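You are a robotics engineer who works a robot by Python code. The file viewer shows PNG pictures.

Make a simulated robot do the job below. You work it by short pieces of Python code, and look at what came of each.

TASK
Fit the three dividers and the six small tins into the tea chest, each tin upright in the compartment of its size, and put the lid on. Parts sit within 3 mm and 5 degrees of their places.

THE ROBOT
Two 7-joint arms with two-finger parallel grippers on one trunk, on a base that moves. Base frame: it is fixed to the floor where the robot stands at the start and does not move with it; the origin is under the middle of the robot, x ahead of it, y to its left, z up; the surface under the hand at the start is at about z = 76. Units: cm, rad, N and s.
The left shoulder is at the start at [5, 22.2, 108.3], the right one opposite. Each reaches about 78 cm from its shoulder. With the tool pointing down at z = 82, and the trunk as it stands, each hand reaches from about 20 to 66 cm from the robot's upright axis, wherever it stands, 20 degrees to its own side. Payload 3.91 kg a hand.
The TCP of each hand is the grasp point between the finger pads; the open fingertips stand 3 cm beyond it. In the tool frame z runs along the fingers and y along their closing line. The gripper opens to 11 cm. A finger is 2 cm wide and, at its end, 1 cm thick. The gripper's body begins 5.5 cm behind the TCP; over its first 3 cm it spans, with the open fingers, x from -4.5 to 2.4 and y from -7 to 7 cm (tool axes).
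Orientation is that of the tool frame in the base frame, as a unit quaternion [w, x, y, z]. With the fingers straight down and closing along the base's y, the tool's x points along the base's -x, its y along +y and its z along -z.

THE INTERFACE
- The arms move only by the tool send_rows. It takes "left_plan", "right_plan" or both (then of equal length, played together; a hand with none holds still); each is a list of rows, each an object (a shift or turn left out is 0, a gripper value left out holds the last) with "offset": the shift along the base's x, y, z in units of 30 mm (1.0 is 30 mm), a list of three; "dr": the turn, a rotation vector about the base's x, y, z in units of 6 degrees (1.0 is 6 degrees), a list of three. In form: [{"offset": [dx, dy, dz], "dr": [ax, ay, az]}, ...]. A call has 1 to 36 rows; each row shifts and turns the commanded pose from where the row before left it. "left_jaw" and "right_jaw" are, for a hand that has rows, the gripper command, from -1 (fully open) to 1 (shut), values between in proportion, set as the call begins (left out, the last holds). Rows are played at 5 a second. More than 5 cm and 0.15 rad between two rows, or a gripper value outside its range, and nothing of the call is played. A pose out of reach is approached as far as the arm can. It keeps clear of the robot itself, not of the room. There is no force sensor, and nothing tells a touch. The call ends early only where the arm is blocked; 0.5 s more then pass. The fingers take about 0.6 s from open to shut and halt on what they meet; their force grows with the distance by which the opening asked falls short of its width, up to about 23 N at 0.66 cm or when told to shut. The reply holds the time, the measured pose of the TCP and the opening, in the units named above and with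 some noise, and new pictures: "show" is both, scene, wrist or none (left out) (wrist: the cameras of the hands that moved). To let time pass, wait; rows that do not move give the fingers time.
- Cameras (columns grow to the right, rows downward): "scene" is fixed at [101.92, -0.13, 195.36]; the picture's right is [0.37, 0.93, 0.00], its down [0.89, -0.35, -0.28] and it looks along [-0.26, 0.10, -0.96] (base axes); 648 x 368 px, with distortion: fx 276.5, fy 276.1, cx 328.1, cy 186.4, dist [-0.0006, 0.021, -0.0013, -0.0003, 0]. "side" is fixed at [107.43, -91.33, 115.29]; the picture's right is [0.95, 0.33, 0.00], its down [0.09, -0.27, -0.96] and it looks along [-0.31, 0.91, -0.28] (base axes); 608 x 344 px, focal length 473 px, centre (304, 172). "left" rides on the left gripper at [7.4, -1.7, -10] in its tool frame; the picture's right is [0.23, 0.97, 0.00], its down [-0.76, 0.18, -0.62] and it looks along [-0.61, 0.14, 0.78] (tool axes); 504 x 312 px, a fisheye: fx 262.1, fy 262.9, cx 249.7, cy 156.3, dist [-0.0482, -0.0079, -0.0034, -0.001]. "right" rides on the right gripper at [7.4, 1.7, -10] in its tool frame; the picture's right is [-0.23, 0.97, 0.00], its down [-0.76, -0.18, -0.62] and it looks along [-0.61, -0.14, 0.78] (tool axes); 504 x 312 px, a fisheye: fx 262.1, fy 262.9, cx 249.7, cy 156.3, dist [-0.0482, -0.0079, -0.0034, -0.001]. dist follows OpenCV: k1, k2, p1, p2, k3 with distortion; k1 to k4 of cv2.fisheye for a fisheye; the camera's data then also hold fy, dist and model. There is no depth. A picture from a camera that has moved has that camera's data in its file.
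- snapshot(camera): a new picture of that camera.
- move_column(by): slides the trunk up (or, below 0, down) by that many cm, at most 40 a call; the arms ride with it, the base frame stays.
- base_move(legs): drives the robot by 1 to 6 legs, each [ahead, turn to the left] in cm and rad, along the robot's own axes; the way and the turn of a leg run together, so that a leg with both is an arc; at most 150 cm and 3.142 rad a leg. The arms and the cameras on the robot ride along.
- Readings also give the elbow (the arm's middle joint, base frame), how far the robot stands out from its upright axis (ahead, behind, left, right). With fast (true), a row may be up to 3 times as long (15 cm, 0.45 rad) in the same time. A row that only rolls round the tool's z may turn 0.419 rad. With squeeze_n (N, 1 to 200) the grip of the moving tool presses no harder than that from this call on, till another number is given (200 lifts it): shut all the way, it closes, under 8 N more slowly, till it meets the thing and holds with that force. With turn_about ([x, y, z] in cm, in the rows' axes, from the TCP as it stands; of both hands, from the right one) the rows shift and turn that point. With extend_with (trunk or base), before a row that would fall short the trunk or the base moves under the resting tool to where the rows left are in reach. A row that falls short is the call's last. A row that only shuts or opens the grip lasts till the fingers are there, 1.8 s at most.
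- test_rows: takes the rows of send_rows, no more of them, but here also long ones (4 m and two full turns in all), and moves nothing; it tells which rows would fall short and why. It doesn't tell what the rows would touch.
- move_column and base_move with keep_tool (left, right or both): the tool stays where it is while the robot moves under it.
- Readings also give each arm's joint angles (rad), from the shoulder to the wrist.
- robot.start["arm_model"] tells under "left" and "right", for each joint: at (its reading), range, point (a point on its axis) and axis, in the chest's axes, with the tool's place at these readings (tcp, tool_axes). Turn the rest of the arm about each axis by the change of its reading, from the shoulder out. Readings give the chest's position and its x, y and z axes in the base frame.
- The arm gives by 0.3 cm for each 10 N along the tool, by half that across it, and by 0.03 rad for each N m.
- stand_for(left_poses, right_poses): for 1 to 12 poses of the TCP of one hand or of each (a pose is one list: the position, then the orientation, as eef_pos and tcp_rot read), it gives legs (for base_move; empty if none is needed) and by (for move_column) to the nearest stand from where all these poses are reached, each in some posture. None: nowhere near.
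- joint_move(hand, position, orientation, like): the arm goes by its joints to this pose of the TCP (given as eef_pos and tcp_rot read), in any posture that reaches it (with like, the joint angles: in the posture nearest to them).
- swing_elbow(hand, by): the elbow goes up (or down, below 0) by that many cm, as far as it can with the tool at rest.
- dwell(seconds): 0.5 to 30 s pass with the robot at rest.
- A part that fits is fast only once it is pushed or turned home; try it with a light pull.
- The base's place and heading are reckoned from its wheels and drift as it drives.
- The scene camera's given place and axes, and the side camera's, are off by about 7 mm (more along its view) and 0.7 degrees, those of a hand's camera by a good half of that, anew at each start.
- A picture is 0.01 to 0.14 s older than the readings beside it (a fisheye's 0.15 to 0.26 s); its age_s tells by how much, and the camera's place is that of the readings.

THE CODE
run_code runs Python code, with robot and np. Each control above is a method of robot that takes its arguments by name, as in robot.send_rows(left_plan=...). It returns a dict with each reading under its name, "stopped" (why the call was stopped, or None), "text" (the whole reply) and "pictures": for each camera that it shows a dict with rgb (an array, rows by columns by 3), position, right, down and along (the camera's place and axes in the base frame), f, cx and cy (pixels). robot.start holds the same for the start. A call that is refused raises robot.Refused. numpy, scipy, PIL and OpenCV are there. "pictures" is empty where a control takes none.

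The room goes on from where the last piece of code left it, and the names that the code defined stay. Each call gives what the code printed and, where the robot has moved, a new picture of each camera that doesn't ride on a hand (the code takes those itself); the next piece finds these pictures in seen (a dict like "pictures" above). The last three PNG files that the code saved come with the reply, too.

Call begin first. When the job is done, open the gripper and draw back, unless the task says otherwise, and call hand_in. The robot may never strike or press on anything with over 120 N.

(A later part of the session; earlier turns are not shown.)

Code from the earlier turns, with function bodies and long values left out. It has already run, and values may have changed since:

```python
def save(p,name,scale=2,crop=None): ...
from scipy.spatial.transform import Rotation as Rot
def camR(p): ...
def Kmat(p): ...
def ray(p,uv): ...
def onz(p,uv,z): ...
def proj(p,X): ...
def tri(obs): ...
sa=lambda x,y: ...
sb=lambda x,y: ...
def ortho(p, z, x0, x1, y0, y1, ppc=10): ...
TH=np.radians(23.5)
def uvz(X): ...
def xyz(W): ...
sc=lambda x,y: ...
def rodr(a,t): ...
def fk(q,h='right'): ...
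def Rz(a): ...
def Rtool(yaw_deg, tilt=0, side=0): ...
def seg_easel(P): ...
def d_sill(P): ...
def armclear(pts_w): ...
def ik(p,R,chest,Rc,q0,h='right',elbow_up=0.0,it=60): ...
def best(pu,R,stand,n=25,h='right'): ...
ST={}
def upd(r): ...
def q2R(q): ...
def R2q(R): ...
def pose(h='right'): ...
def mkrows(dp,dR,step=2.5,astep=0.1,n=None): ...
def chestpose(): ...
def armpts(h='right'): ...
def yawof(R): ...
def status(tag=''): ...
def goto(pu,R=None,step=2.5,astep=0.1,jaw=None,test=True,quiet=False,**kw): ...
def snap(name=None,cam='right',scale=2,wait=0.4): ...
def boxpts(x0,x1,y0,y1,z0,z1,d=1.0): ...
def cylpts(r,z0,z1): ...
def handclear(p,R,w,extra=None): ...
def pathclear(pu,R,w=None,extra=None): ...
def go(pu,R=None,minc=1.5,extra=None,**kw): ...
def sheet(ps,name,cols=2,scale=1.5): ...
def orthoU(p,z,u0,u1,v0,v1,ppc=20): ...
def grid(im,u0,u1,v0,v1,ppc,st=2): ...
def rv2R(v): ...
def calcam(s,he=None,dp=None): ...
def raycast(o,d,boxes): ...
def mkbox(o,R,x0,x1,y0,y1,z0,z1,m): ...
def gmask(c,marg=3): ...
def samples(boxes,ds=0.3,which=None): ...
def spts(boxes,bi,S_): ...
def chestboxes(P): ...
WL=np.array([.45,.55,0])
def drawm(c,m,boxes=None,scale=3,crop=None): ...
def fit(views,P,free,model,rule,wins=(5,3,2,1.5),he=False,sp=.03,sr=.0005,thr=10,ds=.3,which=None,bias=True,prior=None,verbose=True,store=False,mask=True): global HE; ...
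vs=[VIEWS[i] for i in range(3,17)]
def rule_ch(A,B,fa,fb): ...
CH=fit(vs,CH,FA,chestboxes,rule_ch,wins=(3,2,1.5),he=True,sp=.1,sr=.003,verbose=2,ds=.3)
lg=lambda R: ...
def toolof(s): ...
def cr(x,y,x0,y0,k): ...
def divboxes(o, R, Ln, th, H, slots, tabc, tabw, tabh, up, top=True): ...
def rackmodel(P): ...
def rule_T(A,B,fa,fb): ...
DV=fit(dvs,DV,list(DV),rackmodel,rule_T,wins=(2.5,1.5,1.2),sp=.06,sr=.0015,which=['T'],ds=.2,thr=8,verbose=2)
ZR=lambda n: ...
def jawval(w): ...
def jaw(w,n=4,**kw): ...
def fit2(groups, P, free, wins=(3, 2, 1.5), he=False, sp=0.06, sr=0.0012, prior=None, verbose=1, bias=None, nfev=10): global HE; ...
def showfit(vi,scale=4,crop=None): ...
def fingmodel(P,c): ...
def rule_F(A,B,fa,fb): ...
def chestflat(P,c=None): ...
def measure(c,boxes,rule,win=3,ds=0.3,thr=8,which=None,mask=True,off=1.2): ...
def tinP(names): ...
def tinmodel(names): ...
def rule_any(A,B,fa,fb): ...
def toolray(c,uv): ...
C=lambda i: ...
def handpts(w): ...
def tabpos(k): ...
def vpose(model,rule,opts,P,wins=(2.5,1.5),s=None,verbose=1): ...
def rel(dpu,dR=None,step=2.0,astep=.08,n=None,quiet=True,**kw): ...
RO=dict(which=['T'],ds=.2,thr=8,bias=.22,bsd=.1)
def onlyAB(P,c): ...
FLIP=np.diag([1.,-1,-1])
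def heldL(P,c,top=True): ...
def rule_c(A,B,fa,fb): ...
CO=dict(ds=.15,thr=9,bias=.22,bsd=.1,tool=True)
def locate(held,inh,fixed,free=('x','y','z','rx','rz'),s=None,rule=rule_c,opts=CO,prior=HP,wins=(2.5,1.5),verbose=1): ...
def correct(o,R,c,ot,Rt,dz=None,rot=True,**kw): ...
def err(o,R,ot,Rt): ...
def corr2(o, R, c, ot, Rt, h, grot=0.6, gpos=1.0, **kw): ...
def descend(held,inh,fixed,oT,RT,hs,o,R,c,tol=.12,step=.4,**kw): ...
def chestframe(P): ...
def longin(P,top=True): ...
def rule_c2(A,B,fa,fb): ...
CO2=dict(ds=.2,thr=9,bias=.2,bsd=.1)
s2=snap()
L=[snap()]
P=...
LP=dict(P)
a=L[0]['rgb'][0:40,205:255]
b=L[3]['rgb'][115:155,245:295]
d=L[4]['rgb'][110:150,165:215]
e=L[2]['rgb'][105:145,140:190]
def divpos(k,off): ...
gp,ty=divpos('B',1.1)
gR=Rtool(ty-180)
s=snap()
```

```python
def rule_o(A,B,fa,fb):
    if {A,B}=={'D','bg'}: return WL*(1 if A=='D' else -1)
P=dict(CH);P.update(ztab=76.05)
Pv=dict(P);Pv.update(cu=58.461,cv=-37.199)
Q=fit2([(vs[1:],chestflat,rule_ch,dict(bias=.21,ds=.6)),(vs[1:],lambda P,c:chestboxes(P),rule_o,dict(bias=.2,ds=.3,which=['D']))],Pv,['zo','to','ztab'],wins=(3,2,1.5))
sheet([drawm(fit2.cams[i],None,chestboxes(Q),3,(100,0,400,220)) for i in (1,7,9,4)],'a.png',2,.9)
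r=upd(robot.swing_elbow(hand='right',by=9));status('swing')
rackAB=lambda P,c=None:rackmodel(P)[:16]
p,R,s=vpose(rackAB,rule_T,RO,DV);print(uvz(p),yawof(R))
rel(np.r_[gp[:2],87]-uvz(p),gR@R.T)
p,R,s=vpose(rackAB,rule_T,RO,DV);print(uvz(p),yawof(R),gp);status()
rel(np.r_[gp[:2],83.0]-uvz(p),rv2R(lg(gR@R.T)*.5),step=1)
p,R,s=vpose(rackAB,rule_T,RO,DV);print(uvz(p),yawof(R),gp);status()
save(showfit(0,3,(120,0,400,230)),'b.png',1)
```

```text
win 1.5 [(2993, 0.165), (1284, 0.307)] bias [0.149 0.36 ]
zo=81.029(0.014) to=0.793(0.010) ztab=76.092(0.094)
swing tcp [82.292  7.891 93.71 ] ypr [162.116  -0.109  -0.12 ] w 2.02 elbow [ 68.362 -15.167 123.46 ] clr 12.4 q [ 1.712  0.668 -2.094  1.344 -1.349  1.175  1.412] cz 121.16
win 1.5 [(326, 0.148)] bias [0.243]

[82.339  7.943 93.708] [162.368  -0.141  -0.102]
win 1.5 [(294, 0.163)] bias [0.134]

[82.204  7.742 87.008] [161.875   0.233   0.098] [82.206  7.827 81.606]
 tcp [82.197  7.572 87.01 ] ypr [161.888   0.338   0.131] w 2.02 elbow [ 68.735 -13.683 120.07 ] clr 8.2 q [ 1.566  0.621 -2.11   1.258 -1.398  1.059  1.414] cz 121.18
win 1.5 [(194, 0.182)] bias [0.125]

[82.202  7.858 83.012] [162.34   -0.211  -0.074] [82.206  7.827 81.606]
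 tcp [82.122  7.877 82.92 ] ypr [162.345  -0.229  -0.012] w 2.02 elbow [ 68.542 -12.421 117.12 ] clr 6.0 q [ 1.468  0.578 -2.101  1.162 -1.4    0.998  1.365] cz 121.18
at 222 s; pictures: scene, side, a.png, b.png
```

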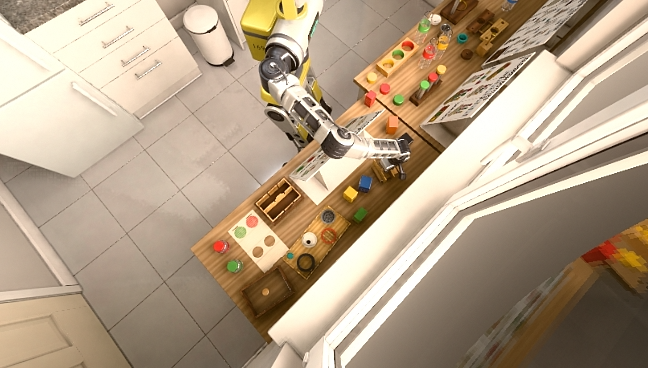

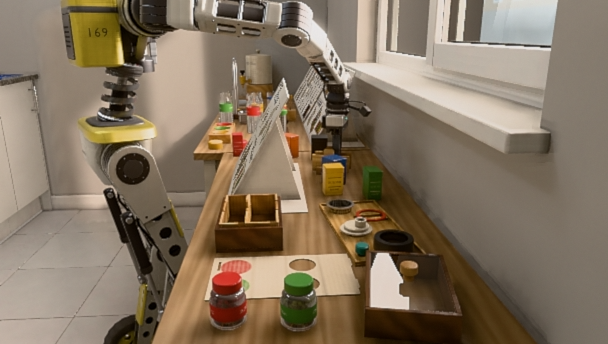

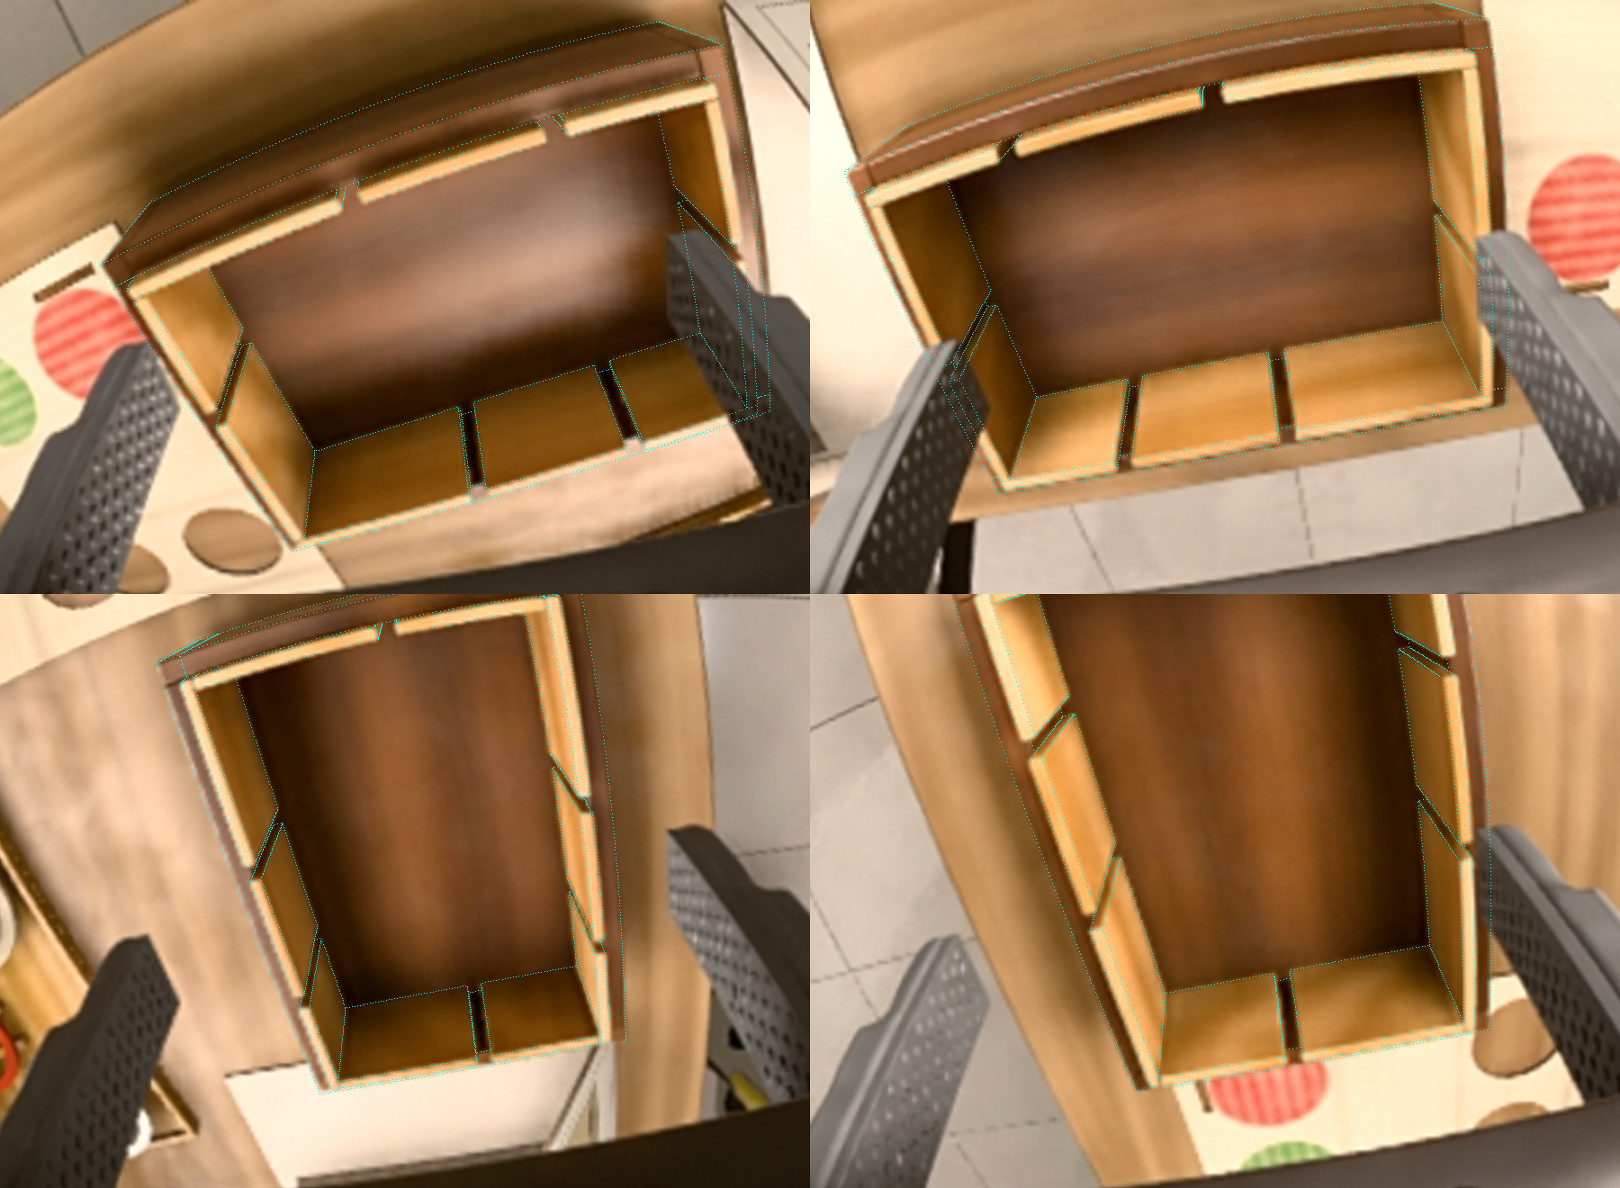

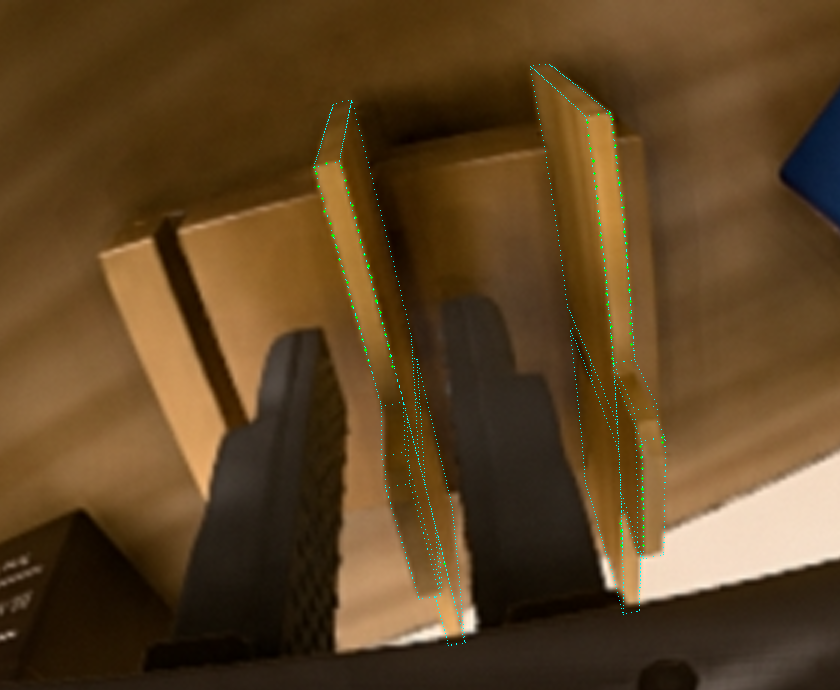

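```python
CH.update(zo=81.03,to=.8,ztab=76.08)
def heldS(P,c,top=True):
    o=c['toolp']+c['toolR']@np.array([P['x'],P['y'],P['z']]);R=c['toolR']@rv2R([P['rx'],P['ry'],P['rz']])@FLIP
    return divboxes(o,R,10.83,.4,4.65,[-.6],-.6,3.2,1.8,False,top)
def inhand(k,p,R):
    o=xyz([DV[k+'u'],DV[k+'v'],DV['z']]);Ro=Rz(TH+DV[k+'y']);x=(o-p)@R;r=lg(R.T@Ro@FLIP)
    print('in hand',x,np.degrees(r));return dict(x=x[0],y=0.028,z=x[2],rx=0.,ry=r[1],rz=0.003)
INH=inhand('B',p,R)
print(jaw(0,5,squeeze_n=200));s0=snap()
rel([0,0,1],step=.5);rel([0,0,5],step=1);s1=snap();status()
exS=boxpts(-6.6,4.4,-.2,.2,0,6.2)
go([82,7.8,96],extra=exS)
go([80,-20,97],Rtool(-185),extra=exS)
go([76,-40,97],Rtool(-180),extra=exS)
go([61,-39,95],Rtool(-180),extra=exS)
co,cR=chestframe(CH)
oT=co+cR@np.array([0,CH['sv1'],CH['zt']]);RT=cR
print(uvz(oT),pathclear(uvz(oT)+[1.1,0,1.4],Rtool(-180)))
go(uvz(oT)+[1.1,0,8.5],Rtool(-180),extra=exS,minc=1.)
s=snap();c=calcam(s)
sheet([drawm(calcam(x),None,heldS(INH,calcam(x)),3,(120,0,400,230)) for x in(s0,s)],'a.png',2,1)
```

```text
in hand [-1.082  0.027  1.41 ] [-0.073  0.211  0.176]
0.36
 tcp [82.111  7.827 89.04 ] ypr [162.345  -0.229  -0.012] w 0.36 elbow [ 68.579 -14.367 120.67 ] clr 9.4 q [ 1.599  0.646 -2.082  1.29  -1.395  1.105  1.405] cz 121.18
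 tcp [82.167  7.705 96.   ] ypr [162.231  -0.229  -0.011] w 0.36 elbow [ 68.415 -15.997 123.95 ] clr 13.5 q [ 1.724  0.695 -2.042  1.368 -1.367  1.234  1.421] cz 121.3
 tcp [ 79.767 -19.908  96.85 ] ypr [174.558   0.149  -0.208] w 0.36 elbow [ 56.409 -35.835 121.52 ] clr 10.8 q [ 1.902  1.508 -2.096  1.686 -1.573  1.372  0.766] cz 121.25
 tcp [ 76.083 -39.919  97.12 ] ypr [-179.847   -0.136    0.089] w 0.36 elbow [ 47.288 -40.287 118.09 ] clr 14.7 q [ 1.93   1.871 -1.969  1.426 -1.669  1.504  0.075] cz 121.33
 tcp [ 61.062 -38.927  95.03 ] ypr [-179.847   -0.047    0.224] w 0.36 elbow [ 32.283 -40.011 115.57 ] clr 13.2 q [ 1.829  2.389 -1.869  1.97  -1.794  1.532  0.11 ] cz 121.32
[ 58.473 -32.901  81.759] 0.9051241785124845
 tcp [ 59.675 -32.915  90.25 ] ypr [179.681   0.247  -0.066] w 0.36 elbow [ 32.767 -41.029 117.03 ] clr 7.3 q [ 1.74   2.349 -2.079  2.126 -1.885  1.307  0.353] cz 121.52
at 236 s; pictures: scene, side, a.png
```

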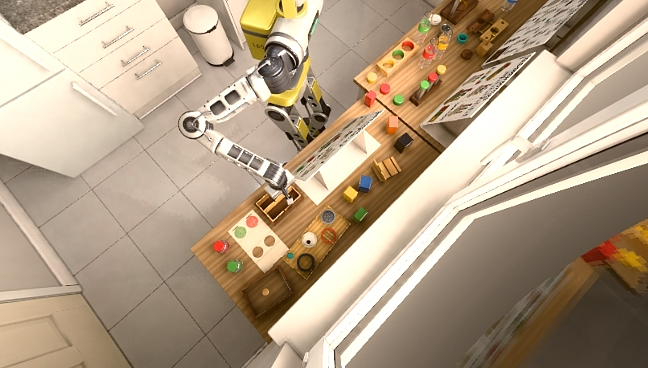

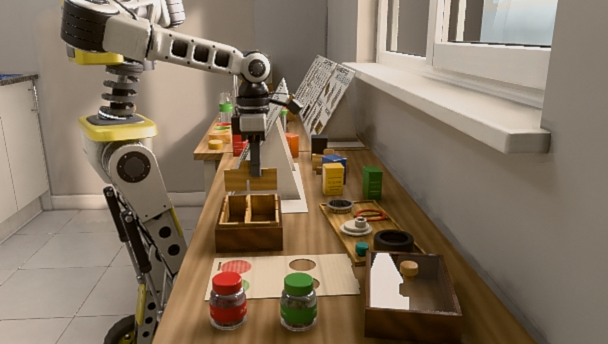

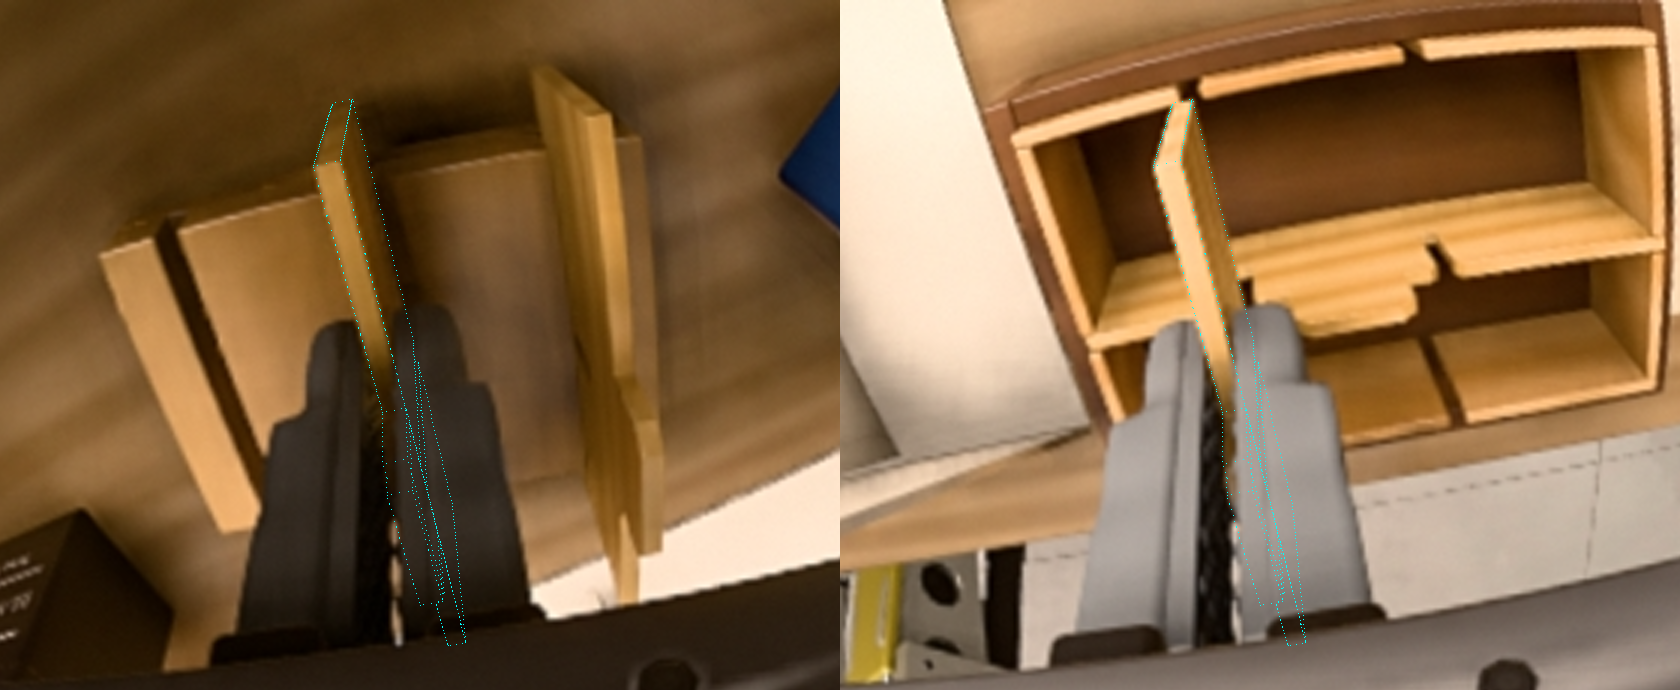

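```python
PLACED=[lambda P:longin(dict(P,**{k:LP[k] for k in('lu','lv','lh','lp','lr','ly','lL')},lH=4.7),False)]
def scene_(P): return chestflat(P)+[b for f in PLACED for b in f(P)]
def rule_s(A,B,fa,fb):
    if A==B: return None
    if 'D' in(A,B) and 'bg' not in(A,B) and 'X' not in (A,B):
        o=A if B=='D' else B
        if o in('L','W','T','H'): return WL*(1 if A=='D' else -1)
        return 'any'
    if {A,B}-{'L','W','T','H','bg','D','X'} and 'X' not in(A,B): return 'any'
def heldS(P,c,top=False):
    o=c['toolp']+c['toolR']@np.array([P['x'],P['y'],P['z']]);R=c['toolR']@rv2R([P['rx'],P['ry'],P['rz']])@FLIP
    return [(b[0],b[1],b[2],'H') for b in divboxes(o,R,10.83,.4,4.65,[-.6],-.6,3.2,1.8,False,False)]
def loc(held,inh,H,s=None,free=('x','y','rx','ry','rz'),prior=None,wins=(4,2.5,1.5),verbose=0,rule=None,opts=None):
    s=s or snap();P=dict(CH);P.update(inh)
    pr=dict(x=(None,.04),y=(None,.03),z=(None,.04),rx=(None,.003),ry=(None,.006),rz=(None,.004),cu=(None,.3),cv=(None,.3),yaw=(None,.02));pr.update(prior or {})
    P=fit2([([s],lambda P,c:scene_(P)+held(P,c),rule or rule_s,opts or CO)],P,['cu','cv','yaw']+list(free),wins=wins,sp=.06,prior=pr,verbose=verbose)
    c=fit2.cams[0];o=c['toolp']+c['toolR']@np.array([P['x'],P['y'],P['z']]);R=c['toolR']@rv2R([P['rx'],P['ry'],P['rz']])@FLIP
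    co,cR=chestframe(P);b=o+R@[0,0,-H]
    st=dict(P=P,c=c,b=b,R=R,co=co,cR=cR,bl=(b-co)@cR,Rl=cR.T@R,n=len(fit2.M[0]['bi']))
    CH.update(cu=.5*(CH['cu']+P['cu']),cv=.5*(CH['cv']+P['cv']),yaw=.5*(CH['yaw']+P['yaw']))
    print('bottom',st['bl'],'ypr',Rot.from_matrix(st['Rl']).as_euler('ZYX',degrees=True),'| chest %.2f %.2f %.2f'%(P['cu'],P['cv'],np.degrees(P['yaw'])),'| inh',np.array([P[k] for k in 'xyz']),np.degrees([P[k] for k in('rx','ry','rz')]),'n',st['n'],'tz %.2f'%c['toolp'][2])
    return st
def aim(st,bl,Rl,grot=1.,gpos=1.,step=.4,astep=.015,full=None,**kw):
    dv=lg(st['cR']@Rl@st['R'].T)*grot
    if full is not None: dv=dv+(1-grot)*(st['cR']@np.array(full))
    dR=rv2R(dv);d=(np.array(bl)-st['bl'])*[gpos,gpos,1]
    mv=st['b']+st['cR']@d-dR@(st['b']-st['c']['toolp'])-st['c']['toolp']
    rel(uvz(mv),dR,step=step,astep=astep,**kw)
tilt=np.radians(3);Rt=rodr([0,1,0],tilt);sv=CH['sv1']
st=loc(heldS,INH,4.65,s=s)
aim(st,[-.15,sv,CH['zt']+.9],Rt,step=.7);st=loc(heldS,INH,4.65)
aim(st,[-.15,sv,CH['zt']+.45],Rt,grot=.4);st=loc(heldS,INH,4.65);status()
save(showfit(0,4,(120,0,420,200)),'a.png',1)
save(robot.snapshot(camera='side')['pictures']['side'],'b.png',8,(200,130,300,260))
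```

```text
bottom [ 0.092  3.732 84.249] ypr [-0.334 -0.721  0.15 ] | chest 58.54 -36.61 -0.13 | inh [-1.111  0.026  1.41 ] [0.086 0.132 0.232] n 1093 tz 90.32
bottom [-0.172  3.723 82.637] ypr [-0.013  3.09  -0.043] | chest 58.42 -36.69 -0.11 | inh [-1.107  0.026  1.41 ] [0.058 0.208 0.21 ] n 937 tz 88.62
bottom [-0.112  3.792 82.295] ypr [-0.009  3.066 -0.041] | chest 58.41 -36.80 -0.14 | inh [-1.106  0.026  1.41 ] [0.059 0.224 0.219] n 978 tz 88.28
 tcp [ 59.716 -33.02   88.34 ] ypr [-179.959   -3.392   -0.005] w 0.36 elbow [ 34.65  -40.812 117.34 ] clr 5.4 q [ 1.747  2.274 -2.155  2.059 -1.874  1.292  0.367] cz 121.52
at 239 s; pictures: scene, side, a.png, b.png
```

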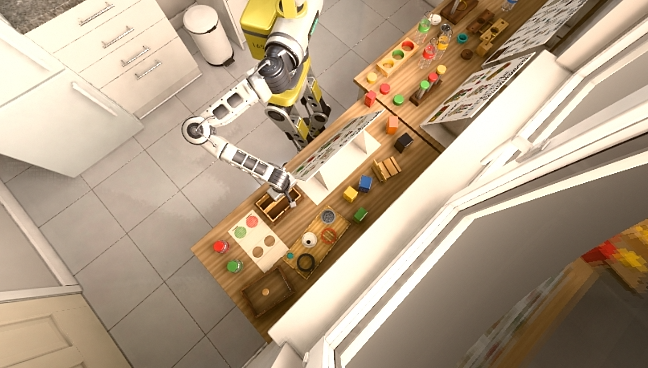

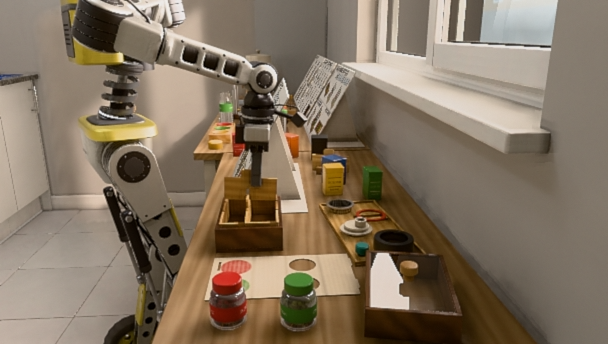

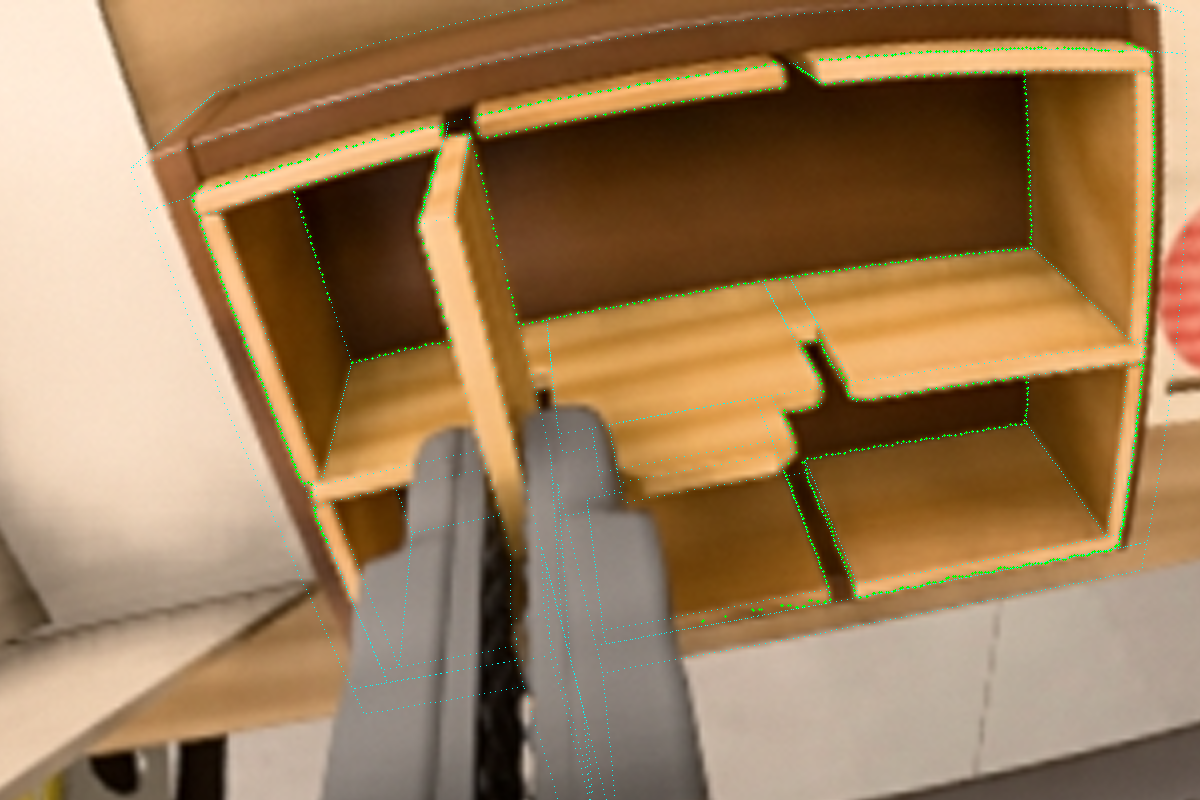

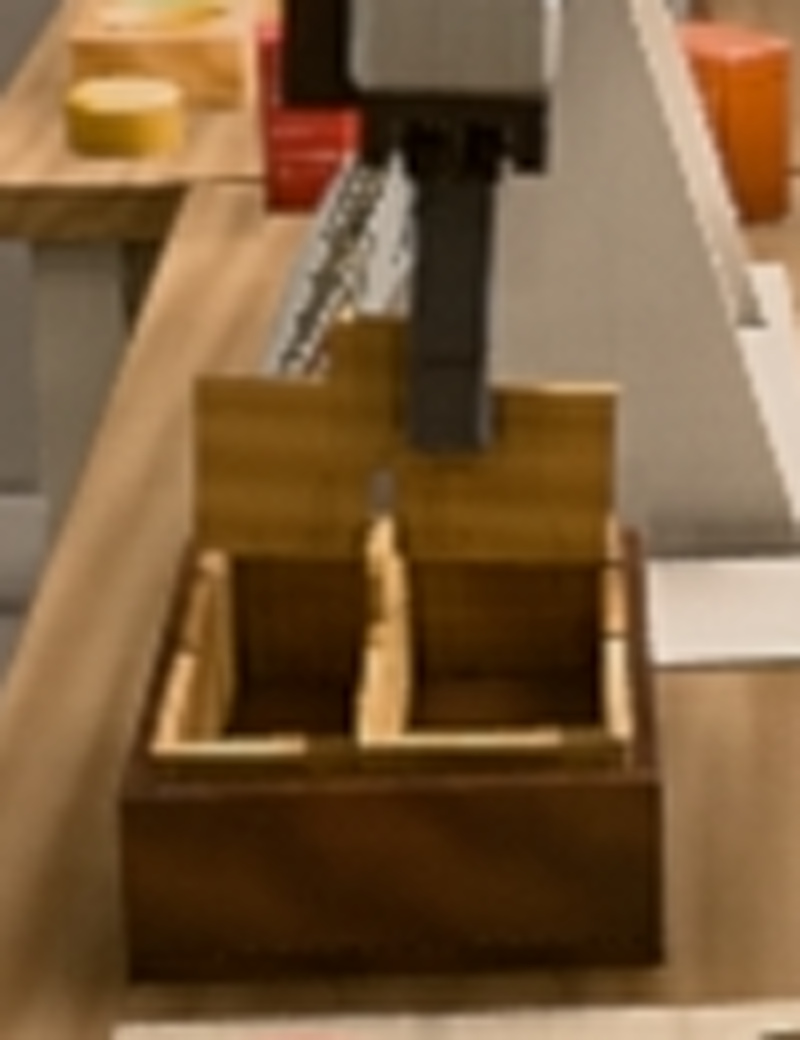

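```python
INH.update(x=-1.107,ry=.0035,rz=.0037,rx=.001)
def stepto(st,held,H,bl,Rl,tol=.1,**kw):
    aim(st,bl,Rl,**kw);st=loc(held,INH,H)
    if st['bl'][2]-bl[2]>tol or abs(st['P']['ry']-INH['ry'])>.008:
        save(showfit(0,4,(120,0,420,200)),'a.png',1);stepto.st=st;raise Exception('LAG')
    return st
zo=CH['zo']
st=stepto(st,heldS,4.65,[-.15,sv,zo+.75],Rt,grot=.3,gpos=.7,step=.25)
st=stepto(st,heldS,4.65,[-.15,sv,zo+.4],Rt,grot=.3,gpos=.7,step=.2)
st=stepto(st,heldS,4.65,[-.15,sv,zo+.03],Rt,grot=.3,gpos=.7,step=.2)
st=stepto(st,heldS,4.65,[.12,sv,zo+.03],Rt,grot=0,step=.1)
status()
save(showfit(0,4,(120,0,420,200)),'a.png',1)
```

```text
bottom [-0.109  3.758 81.749] ypr [-0.06   3.08   0.028] | chest 58.42 -36.61 -0.09 | inh [-1.112  0.025  1.41 ] [0.08  0.211 0.241] n 965 tz 87.74
bottom [-0.189  3.7   81.428] ypr [-0.026  3.138 -0.032] | chest 58.41 -36.71 -0.13 | inh [-1.116  0.022  1.41 ] [0.061 0.153 0.243] n 967 tz 87.41
bottom [-0.229  3.748 81.081] ypr [-0.039  3.033  0.096] | chest 58.44 -36.76 -0.09 | inh [-1.114  0.022  1.41 ] [0.083 0.206 0.254] n 962 tz 87.07
bottom [ 0.035  3.751 81.083] ypr [ 0.063  3.313 -0.059] | chest 58.48 -36.64 -0.28 | inh [-1.115  0.023  1.41 ] [0.081 0.163 0.248] n 944 tz 87.07
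 tcp [ 60.061 -32.854  87.04 ] ypr [-179.934   -3.508   -0.029] w 0.36 elbow [ 35.854 -41.128 116.97 ] clr 4.7 q [ 1.756  2.244 -2.203  2.028 -1.885  1.253  0.375] cz 121.52
at 244 s; pictures: scene, side, a.png
```

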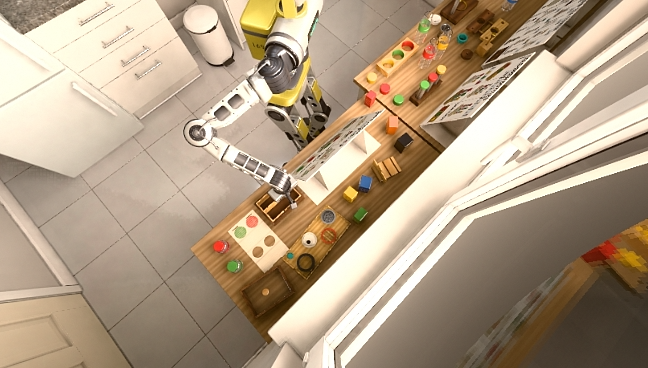

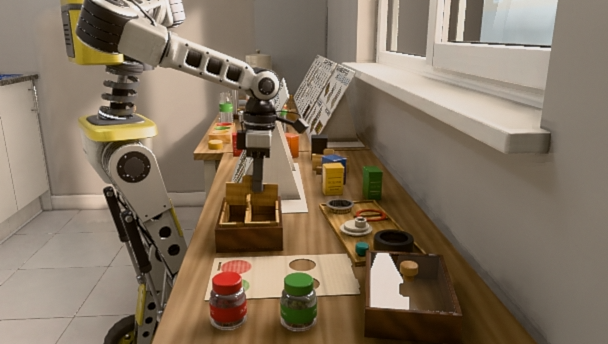

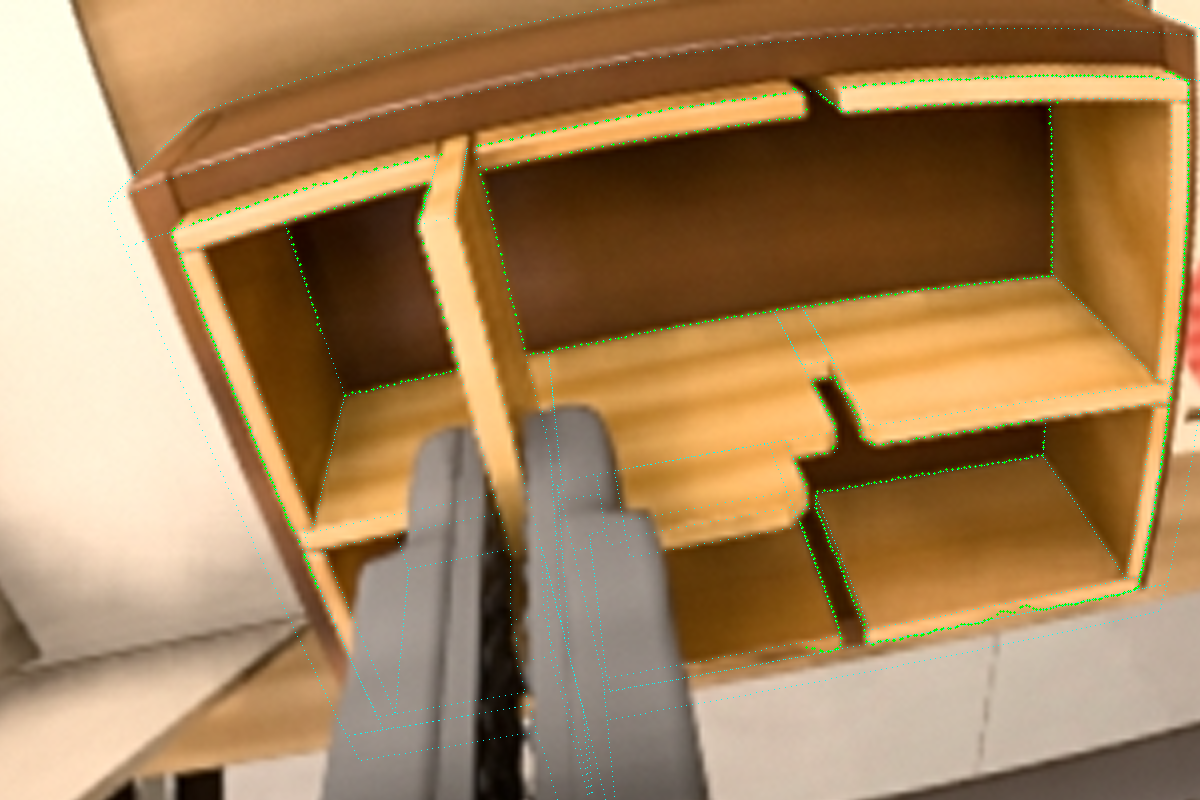

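```python
st=stepto(st,heldS,4.65,[st['bl'][0]+.04,sv,zo-.45],Rt,grot=0,step=.15)
st=stepto(st,heldS,4.65,[st['bl'][0],sv,zo-.7],Rt,grot=0,step=.15)
I3=np.eye(3)
st=stepto(st,heldS,4.65,[0,sv,zo-.85],I3,grot=1,step=.2,astep=.01)
st=stepto(st,heldS,4.65,[0,sv,CH['zf']+2.6],I3,grot=.3,gpos=.6,step=.25)
status()
save(showfit(0,4,(120,0,420,200)),'a.png',1)
```

```text
bottom [ 0.012  3.753 80.561] ypr [ 0.453  3.159 -0.057] | chest 58.55 -36.69 -0.66 | inh [-1.108  0.027  1.41 ] [0.06  0.189 0.247] n 938 tz 86.55
bottom [-0.007  3.703 80.344] ypr [0.404 3.28  0.124] | chest 58.51 -36.69 -0.64 | inh [-1.116  0.026  1.41 ] [0.104 0.161 0.286] n 932 tz 86.33
bottom [ 0.03   3.775 80.132] ypr [ 0.174 -0.265 -0.151] | chest 58.49 -36.61 -0.69 | inh [-1.113  0.029  1.41 ] [0.082 0.157 0.329] n 878 tz 86.19
bottom [-0.036  3.766 79.638] ypr [ 0.291 -0.13  -0.066] | chest 58.53 -36.62 -0.79 | inh [-1.115  0.027  1.41 ] [0.094 0.165 0.328] n 896 tz 85.70
 tcp [ 59.649 -32.849  85.65 ] ypr [179.929  -0.023   0.112] w 0.36 elbow [ 34.643 -41.005 116.55 ] clr 5.1 q [ 1.773  2.286 -2.257  2.042 -1.957  1.173  0.384] cz 121.48
at 250 s; pictures: scene, side, a.png
```

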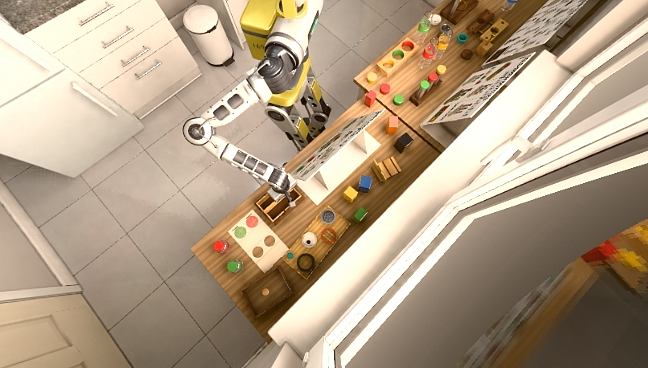

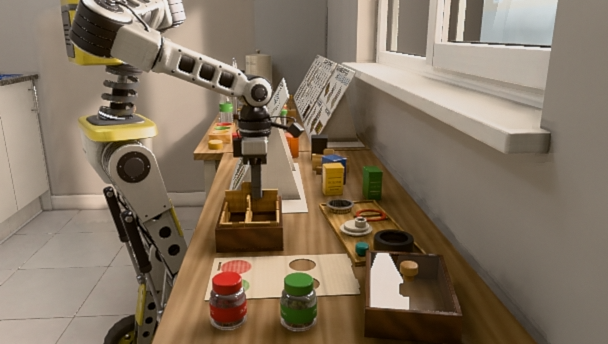

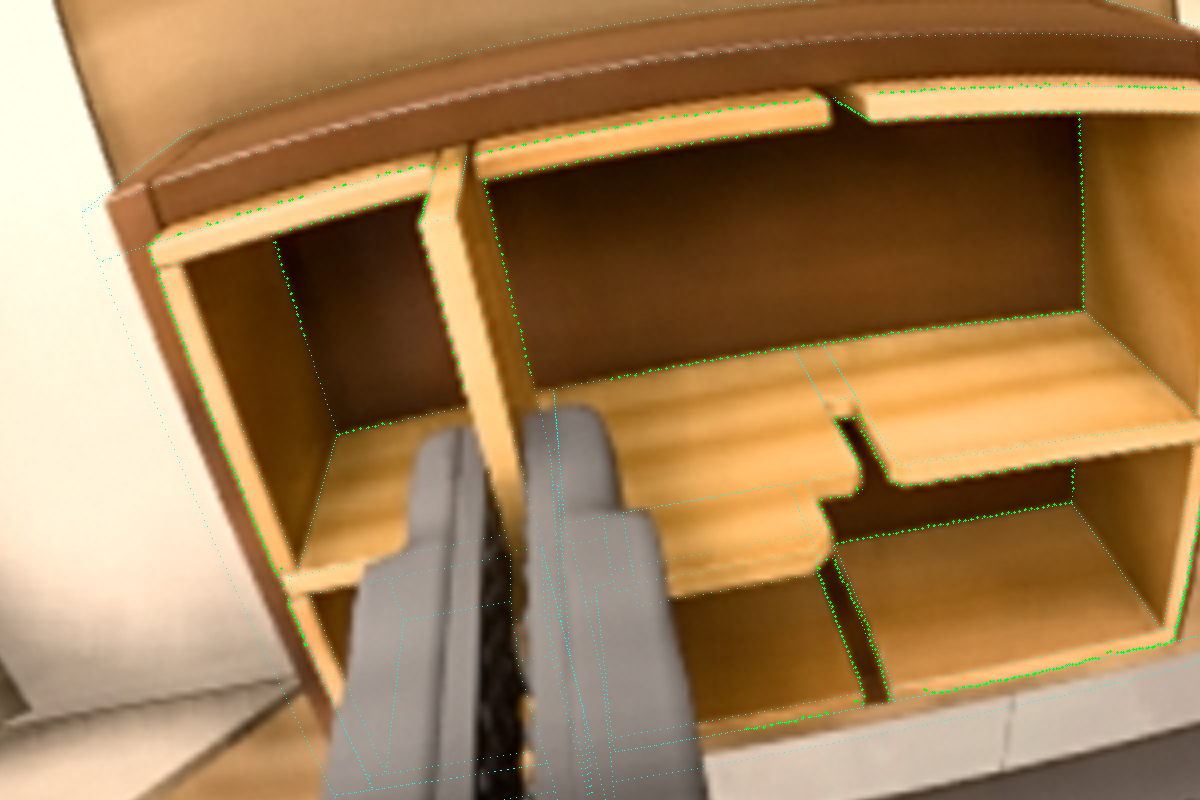

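```python
zf=CH['zf']
for h in (2.25,1.95,1.6,.9,.3,.08):
    st=stepto(st,heldS,4.65,[0,sv,zf+h],I3,grot=.15,gpos=.5,step=.2,tol=.12)
status()
save(showfit(0,4,(120,0,420,200)),'a.png',1)
```

```text
bottom [-0.004  3.762 79.442] ypr [ 0.34  -0.217 -0.057] | chest 58.59 -36.62 -0.75 | inh [-1.116  0.025  1.41 ] [0.101 0.17  0.315] n 910 tz 85.50
bottom [-0.013  3.759 79.058] ypr [ 0.326 -0.21  -0.033] | chest 58.56 -36.60 -0.83 | inh [-1.113  0.025  1.41 ] [0.098 0.174 0.308] n 905 tz 85.12
bottom [-0.006  3.75  78.685] ypr [ 0.373 -0.203 -0.054] | chest 58.53 -36.61 -0.67 | inh [-1.113  0.026  1.41 ] [0.095 0.188 0.275] n 905 tz 84.75
bottom [ 0.031  3.748 78.025] ypr [ 0.362 -0.262 -0.03 ] | chest 58.64 -36.60 -0.81 | inh [-1.107  0.028  1.41 ] [0.082 0.181 0.27 ] n 795 tz 84.09
bottom [ 0.034  3.762 77.474] ypr [ 0.115 -0.035  0.109] | chest 58.62 -36.65 -0.80 | inh [-1.107  0.024  1.41 ] [0.063 0.198 0.231] n 769 tz 83.53
bottom [ 0.013  3.756 77.205] ypr [ 0.118 -0.025  0.112] | chest 58.57 -36.63 -0.82 | inh [-1.107  0.023  1.41 ] [0.085 0.19  0.25 ] n 760 tz 83.26
 tcp [ 59.755 -32.906  83.21 ] ypr [179.457  -0.202  -0.158] w 0.36 elbow [ 35.661 -40.695 116.01 ] clr 4.2 q [ 1.799  2.257 -2.339  1.993 -1.976  1.114  0.396] cz 121.04
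at 257 s; pictures: scene, side, a.png
```

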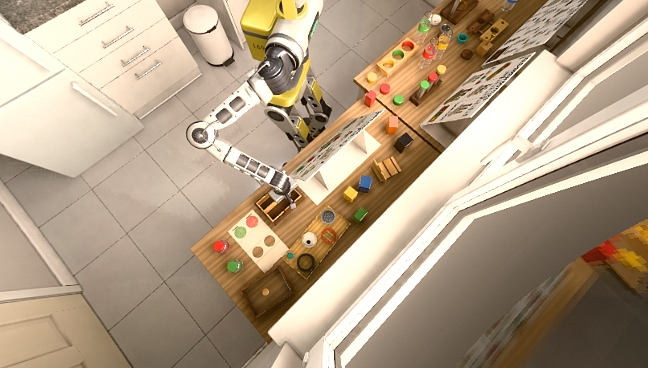

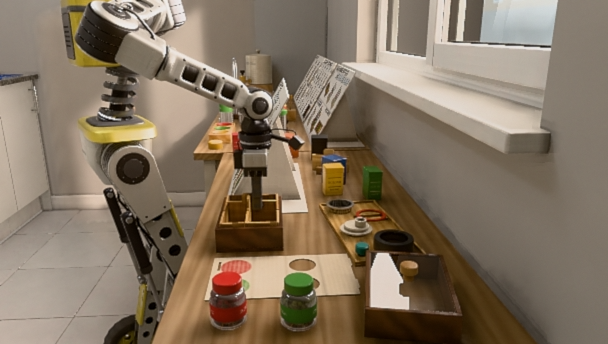

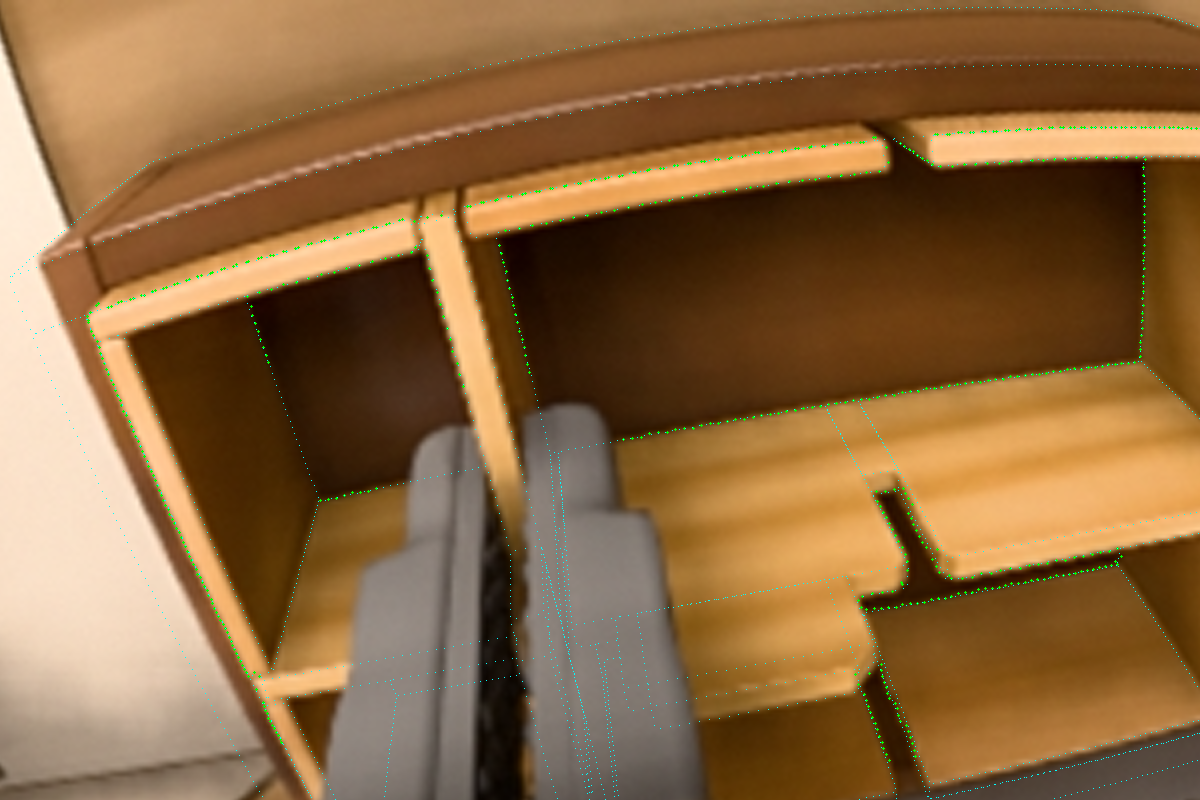

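```python
aim(st,[0,sv,zf-.1],I3,grot=0,gpos=0,step=.1);st=loc(heldS,INH,4.65)
jaw(1.5);rel([0,-.1,8],step=1.5)
def shortin(svk):
    def f(P):
        o,R=chestframe(P);return divboxes(o+R@np.array([0,P[svk],P['zt']]),R,10.83,.4,4.65,[-.6],-.6,3.2,1.8,False,False)
    return f
PLACED.append(shortin('sv1'))
go([61,-39,95],Rtool(-180),minc=.8);s=snap('b.png')
jaw(2)
go([76,-40,97],Rtool(-180));go([81,-18,97],Rtool(-190))
gp,ty=divpos('A',1.1);gR=Rtool(ty-180)
go([gp[0],gp[1],94],gR)
def elbowup(z):
    d=z-ST['right_elbow'][2]
    if d>1: upd(robot.swing_elbow(hand='right',by=float(d)));status('swing')
elbowup(123)
rackA=lambda P,c=None:rackmodel(P)[:8]
p,R,s=vpose(rackA,rule_T,RO,DV);print(uvz(p),yawof(R))
rel(np.r_[gp[:2],87]-uvz(p),gR@R.T)
p,R,s=vpose(rackA,rule_T,RO,DV);print(uvz(p),yawof(R),gp);status()
rel(np.r_[gp[:2],83.0]-uvz(p),rv2R(lg(gR@R.T)*.5),step=1)
p,R,s=vpose(rackA,rule_T,RO,DV);print(uvz(p),yawof(R),gp);status()
save(showfit(0,3,(120,0,400,230)),'a.png',1)
```

```text
bottom [-0.009  3.775 77.195] ypr [ 0.119 -0.09   0.007] | chest 58.56 -36.63 -0.82 | inh [-1.114  0.024  1.41 ] [0.057 0.203 0.253] n 754 tz 83.25
 tcp [ 61.071 -39.083  94.97 ] ypr [179.929  -0.178  -0.271] w 1.43 elbow [ 32.419 -40.954 118.61 ] clr 13.3 q [ 1.696  2.358 -1.854  1.958 -1.723  1.429  0.124] cz 121.51
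 tcp [ 75.901 -39.861  97.14 ] ypr [-179.959    0.112    0.023] w 2.05 elbow [ 47.061 -40.232 119.52 ] clr 15.0 q [ 1.761  1.862 -1.866  1.44  -1.613  1.452  0.086] cz 121.47
 tcp [ 80.895 -18.218  96.71 ] ypr [169.712  -0.04    0.342] w 2.05 elbow [ 58.151 -34.663 121.24 ] clr 11.0 q [ 1.656  1.443 -1.852  1.642 -1.576  1.379  0.878] cz 121.47
 tcp [80.915  4.073 94.05 ] ypr [162.231   0.114   0.006] w 2.05 elbow [ 67.705 -19.963 121.87 ] clr 11.3 q [ 1.616  0.845 -1.918  1.499 -1.517  1.258  1.45 ] cz 121.52
swing tcp [80.936  4.096 94.09 ] ypr [162.344   0.24   -0.217] w 2.05 elbow [ 67.592 -19.772 122.27 ] clr 11.5 q [ 1.676  0.834 -1.995  1.503 -1.475  1.227  1.447] cz 121.21
win 1.5 [(159, 0.159)] bias [0.231]

[80.977  4.153 94.065] [162.431   0.083  -0.127]
win 1.5 [(131, 0.165)] bias [0.162]

[81.006  3.98  87.062] [162.38    0.106  -0.116] [80.995  4.036 81.606]
 tcp [81.009  3.912 87.08 ] ypr [162.345   0.006  -0.114] w 2.05 elbow [ 67.892 -18.43  119.3  ] clr 7.1 q [ 1.52   0.78  -2.012  1.405 -1.525  1.093  1.431] cz 121.22
win 1.5 [(75, 0.192)] bias [0.147]

[80.932  4.068 82.957] [161.798   0.018  -0.047] [80.995  4.036 81.606]
 tcp [81.028  4.057 82.94 ] ypr [161.773  -0.005   0.114] w 2.05 elbow [ 67.869 -17.254 116.65 ] clr 4.9 q [ 1.428  0.731 -2.016  1.318 -1.541  1.021  1.419] cz 121.22
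at 275 s; pictures: scene, side, b.png, a.png
```

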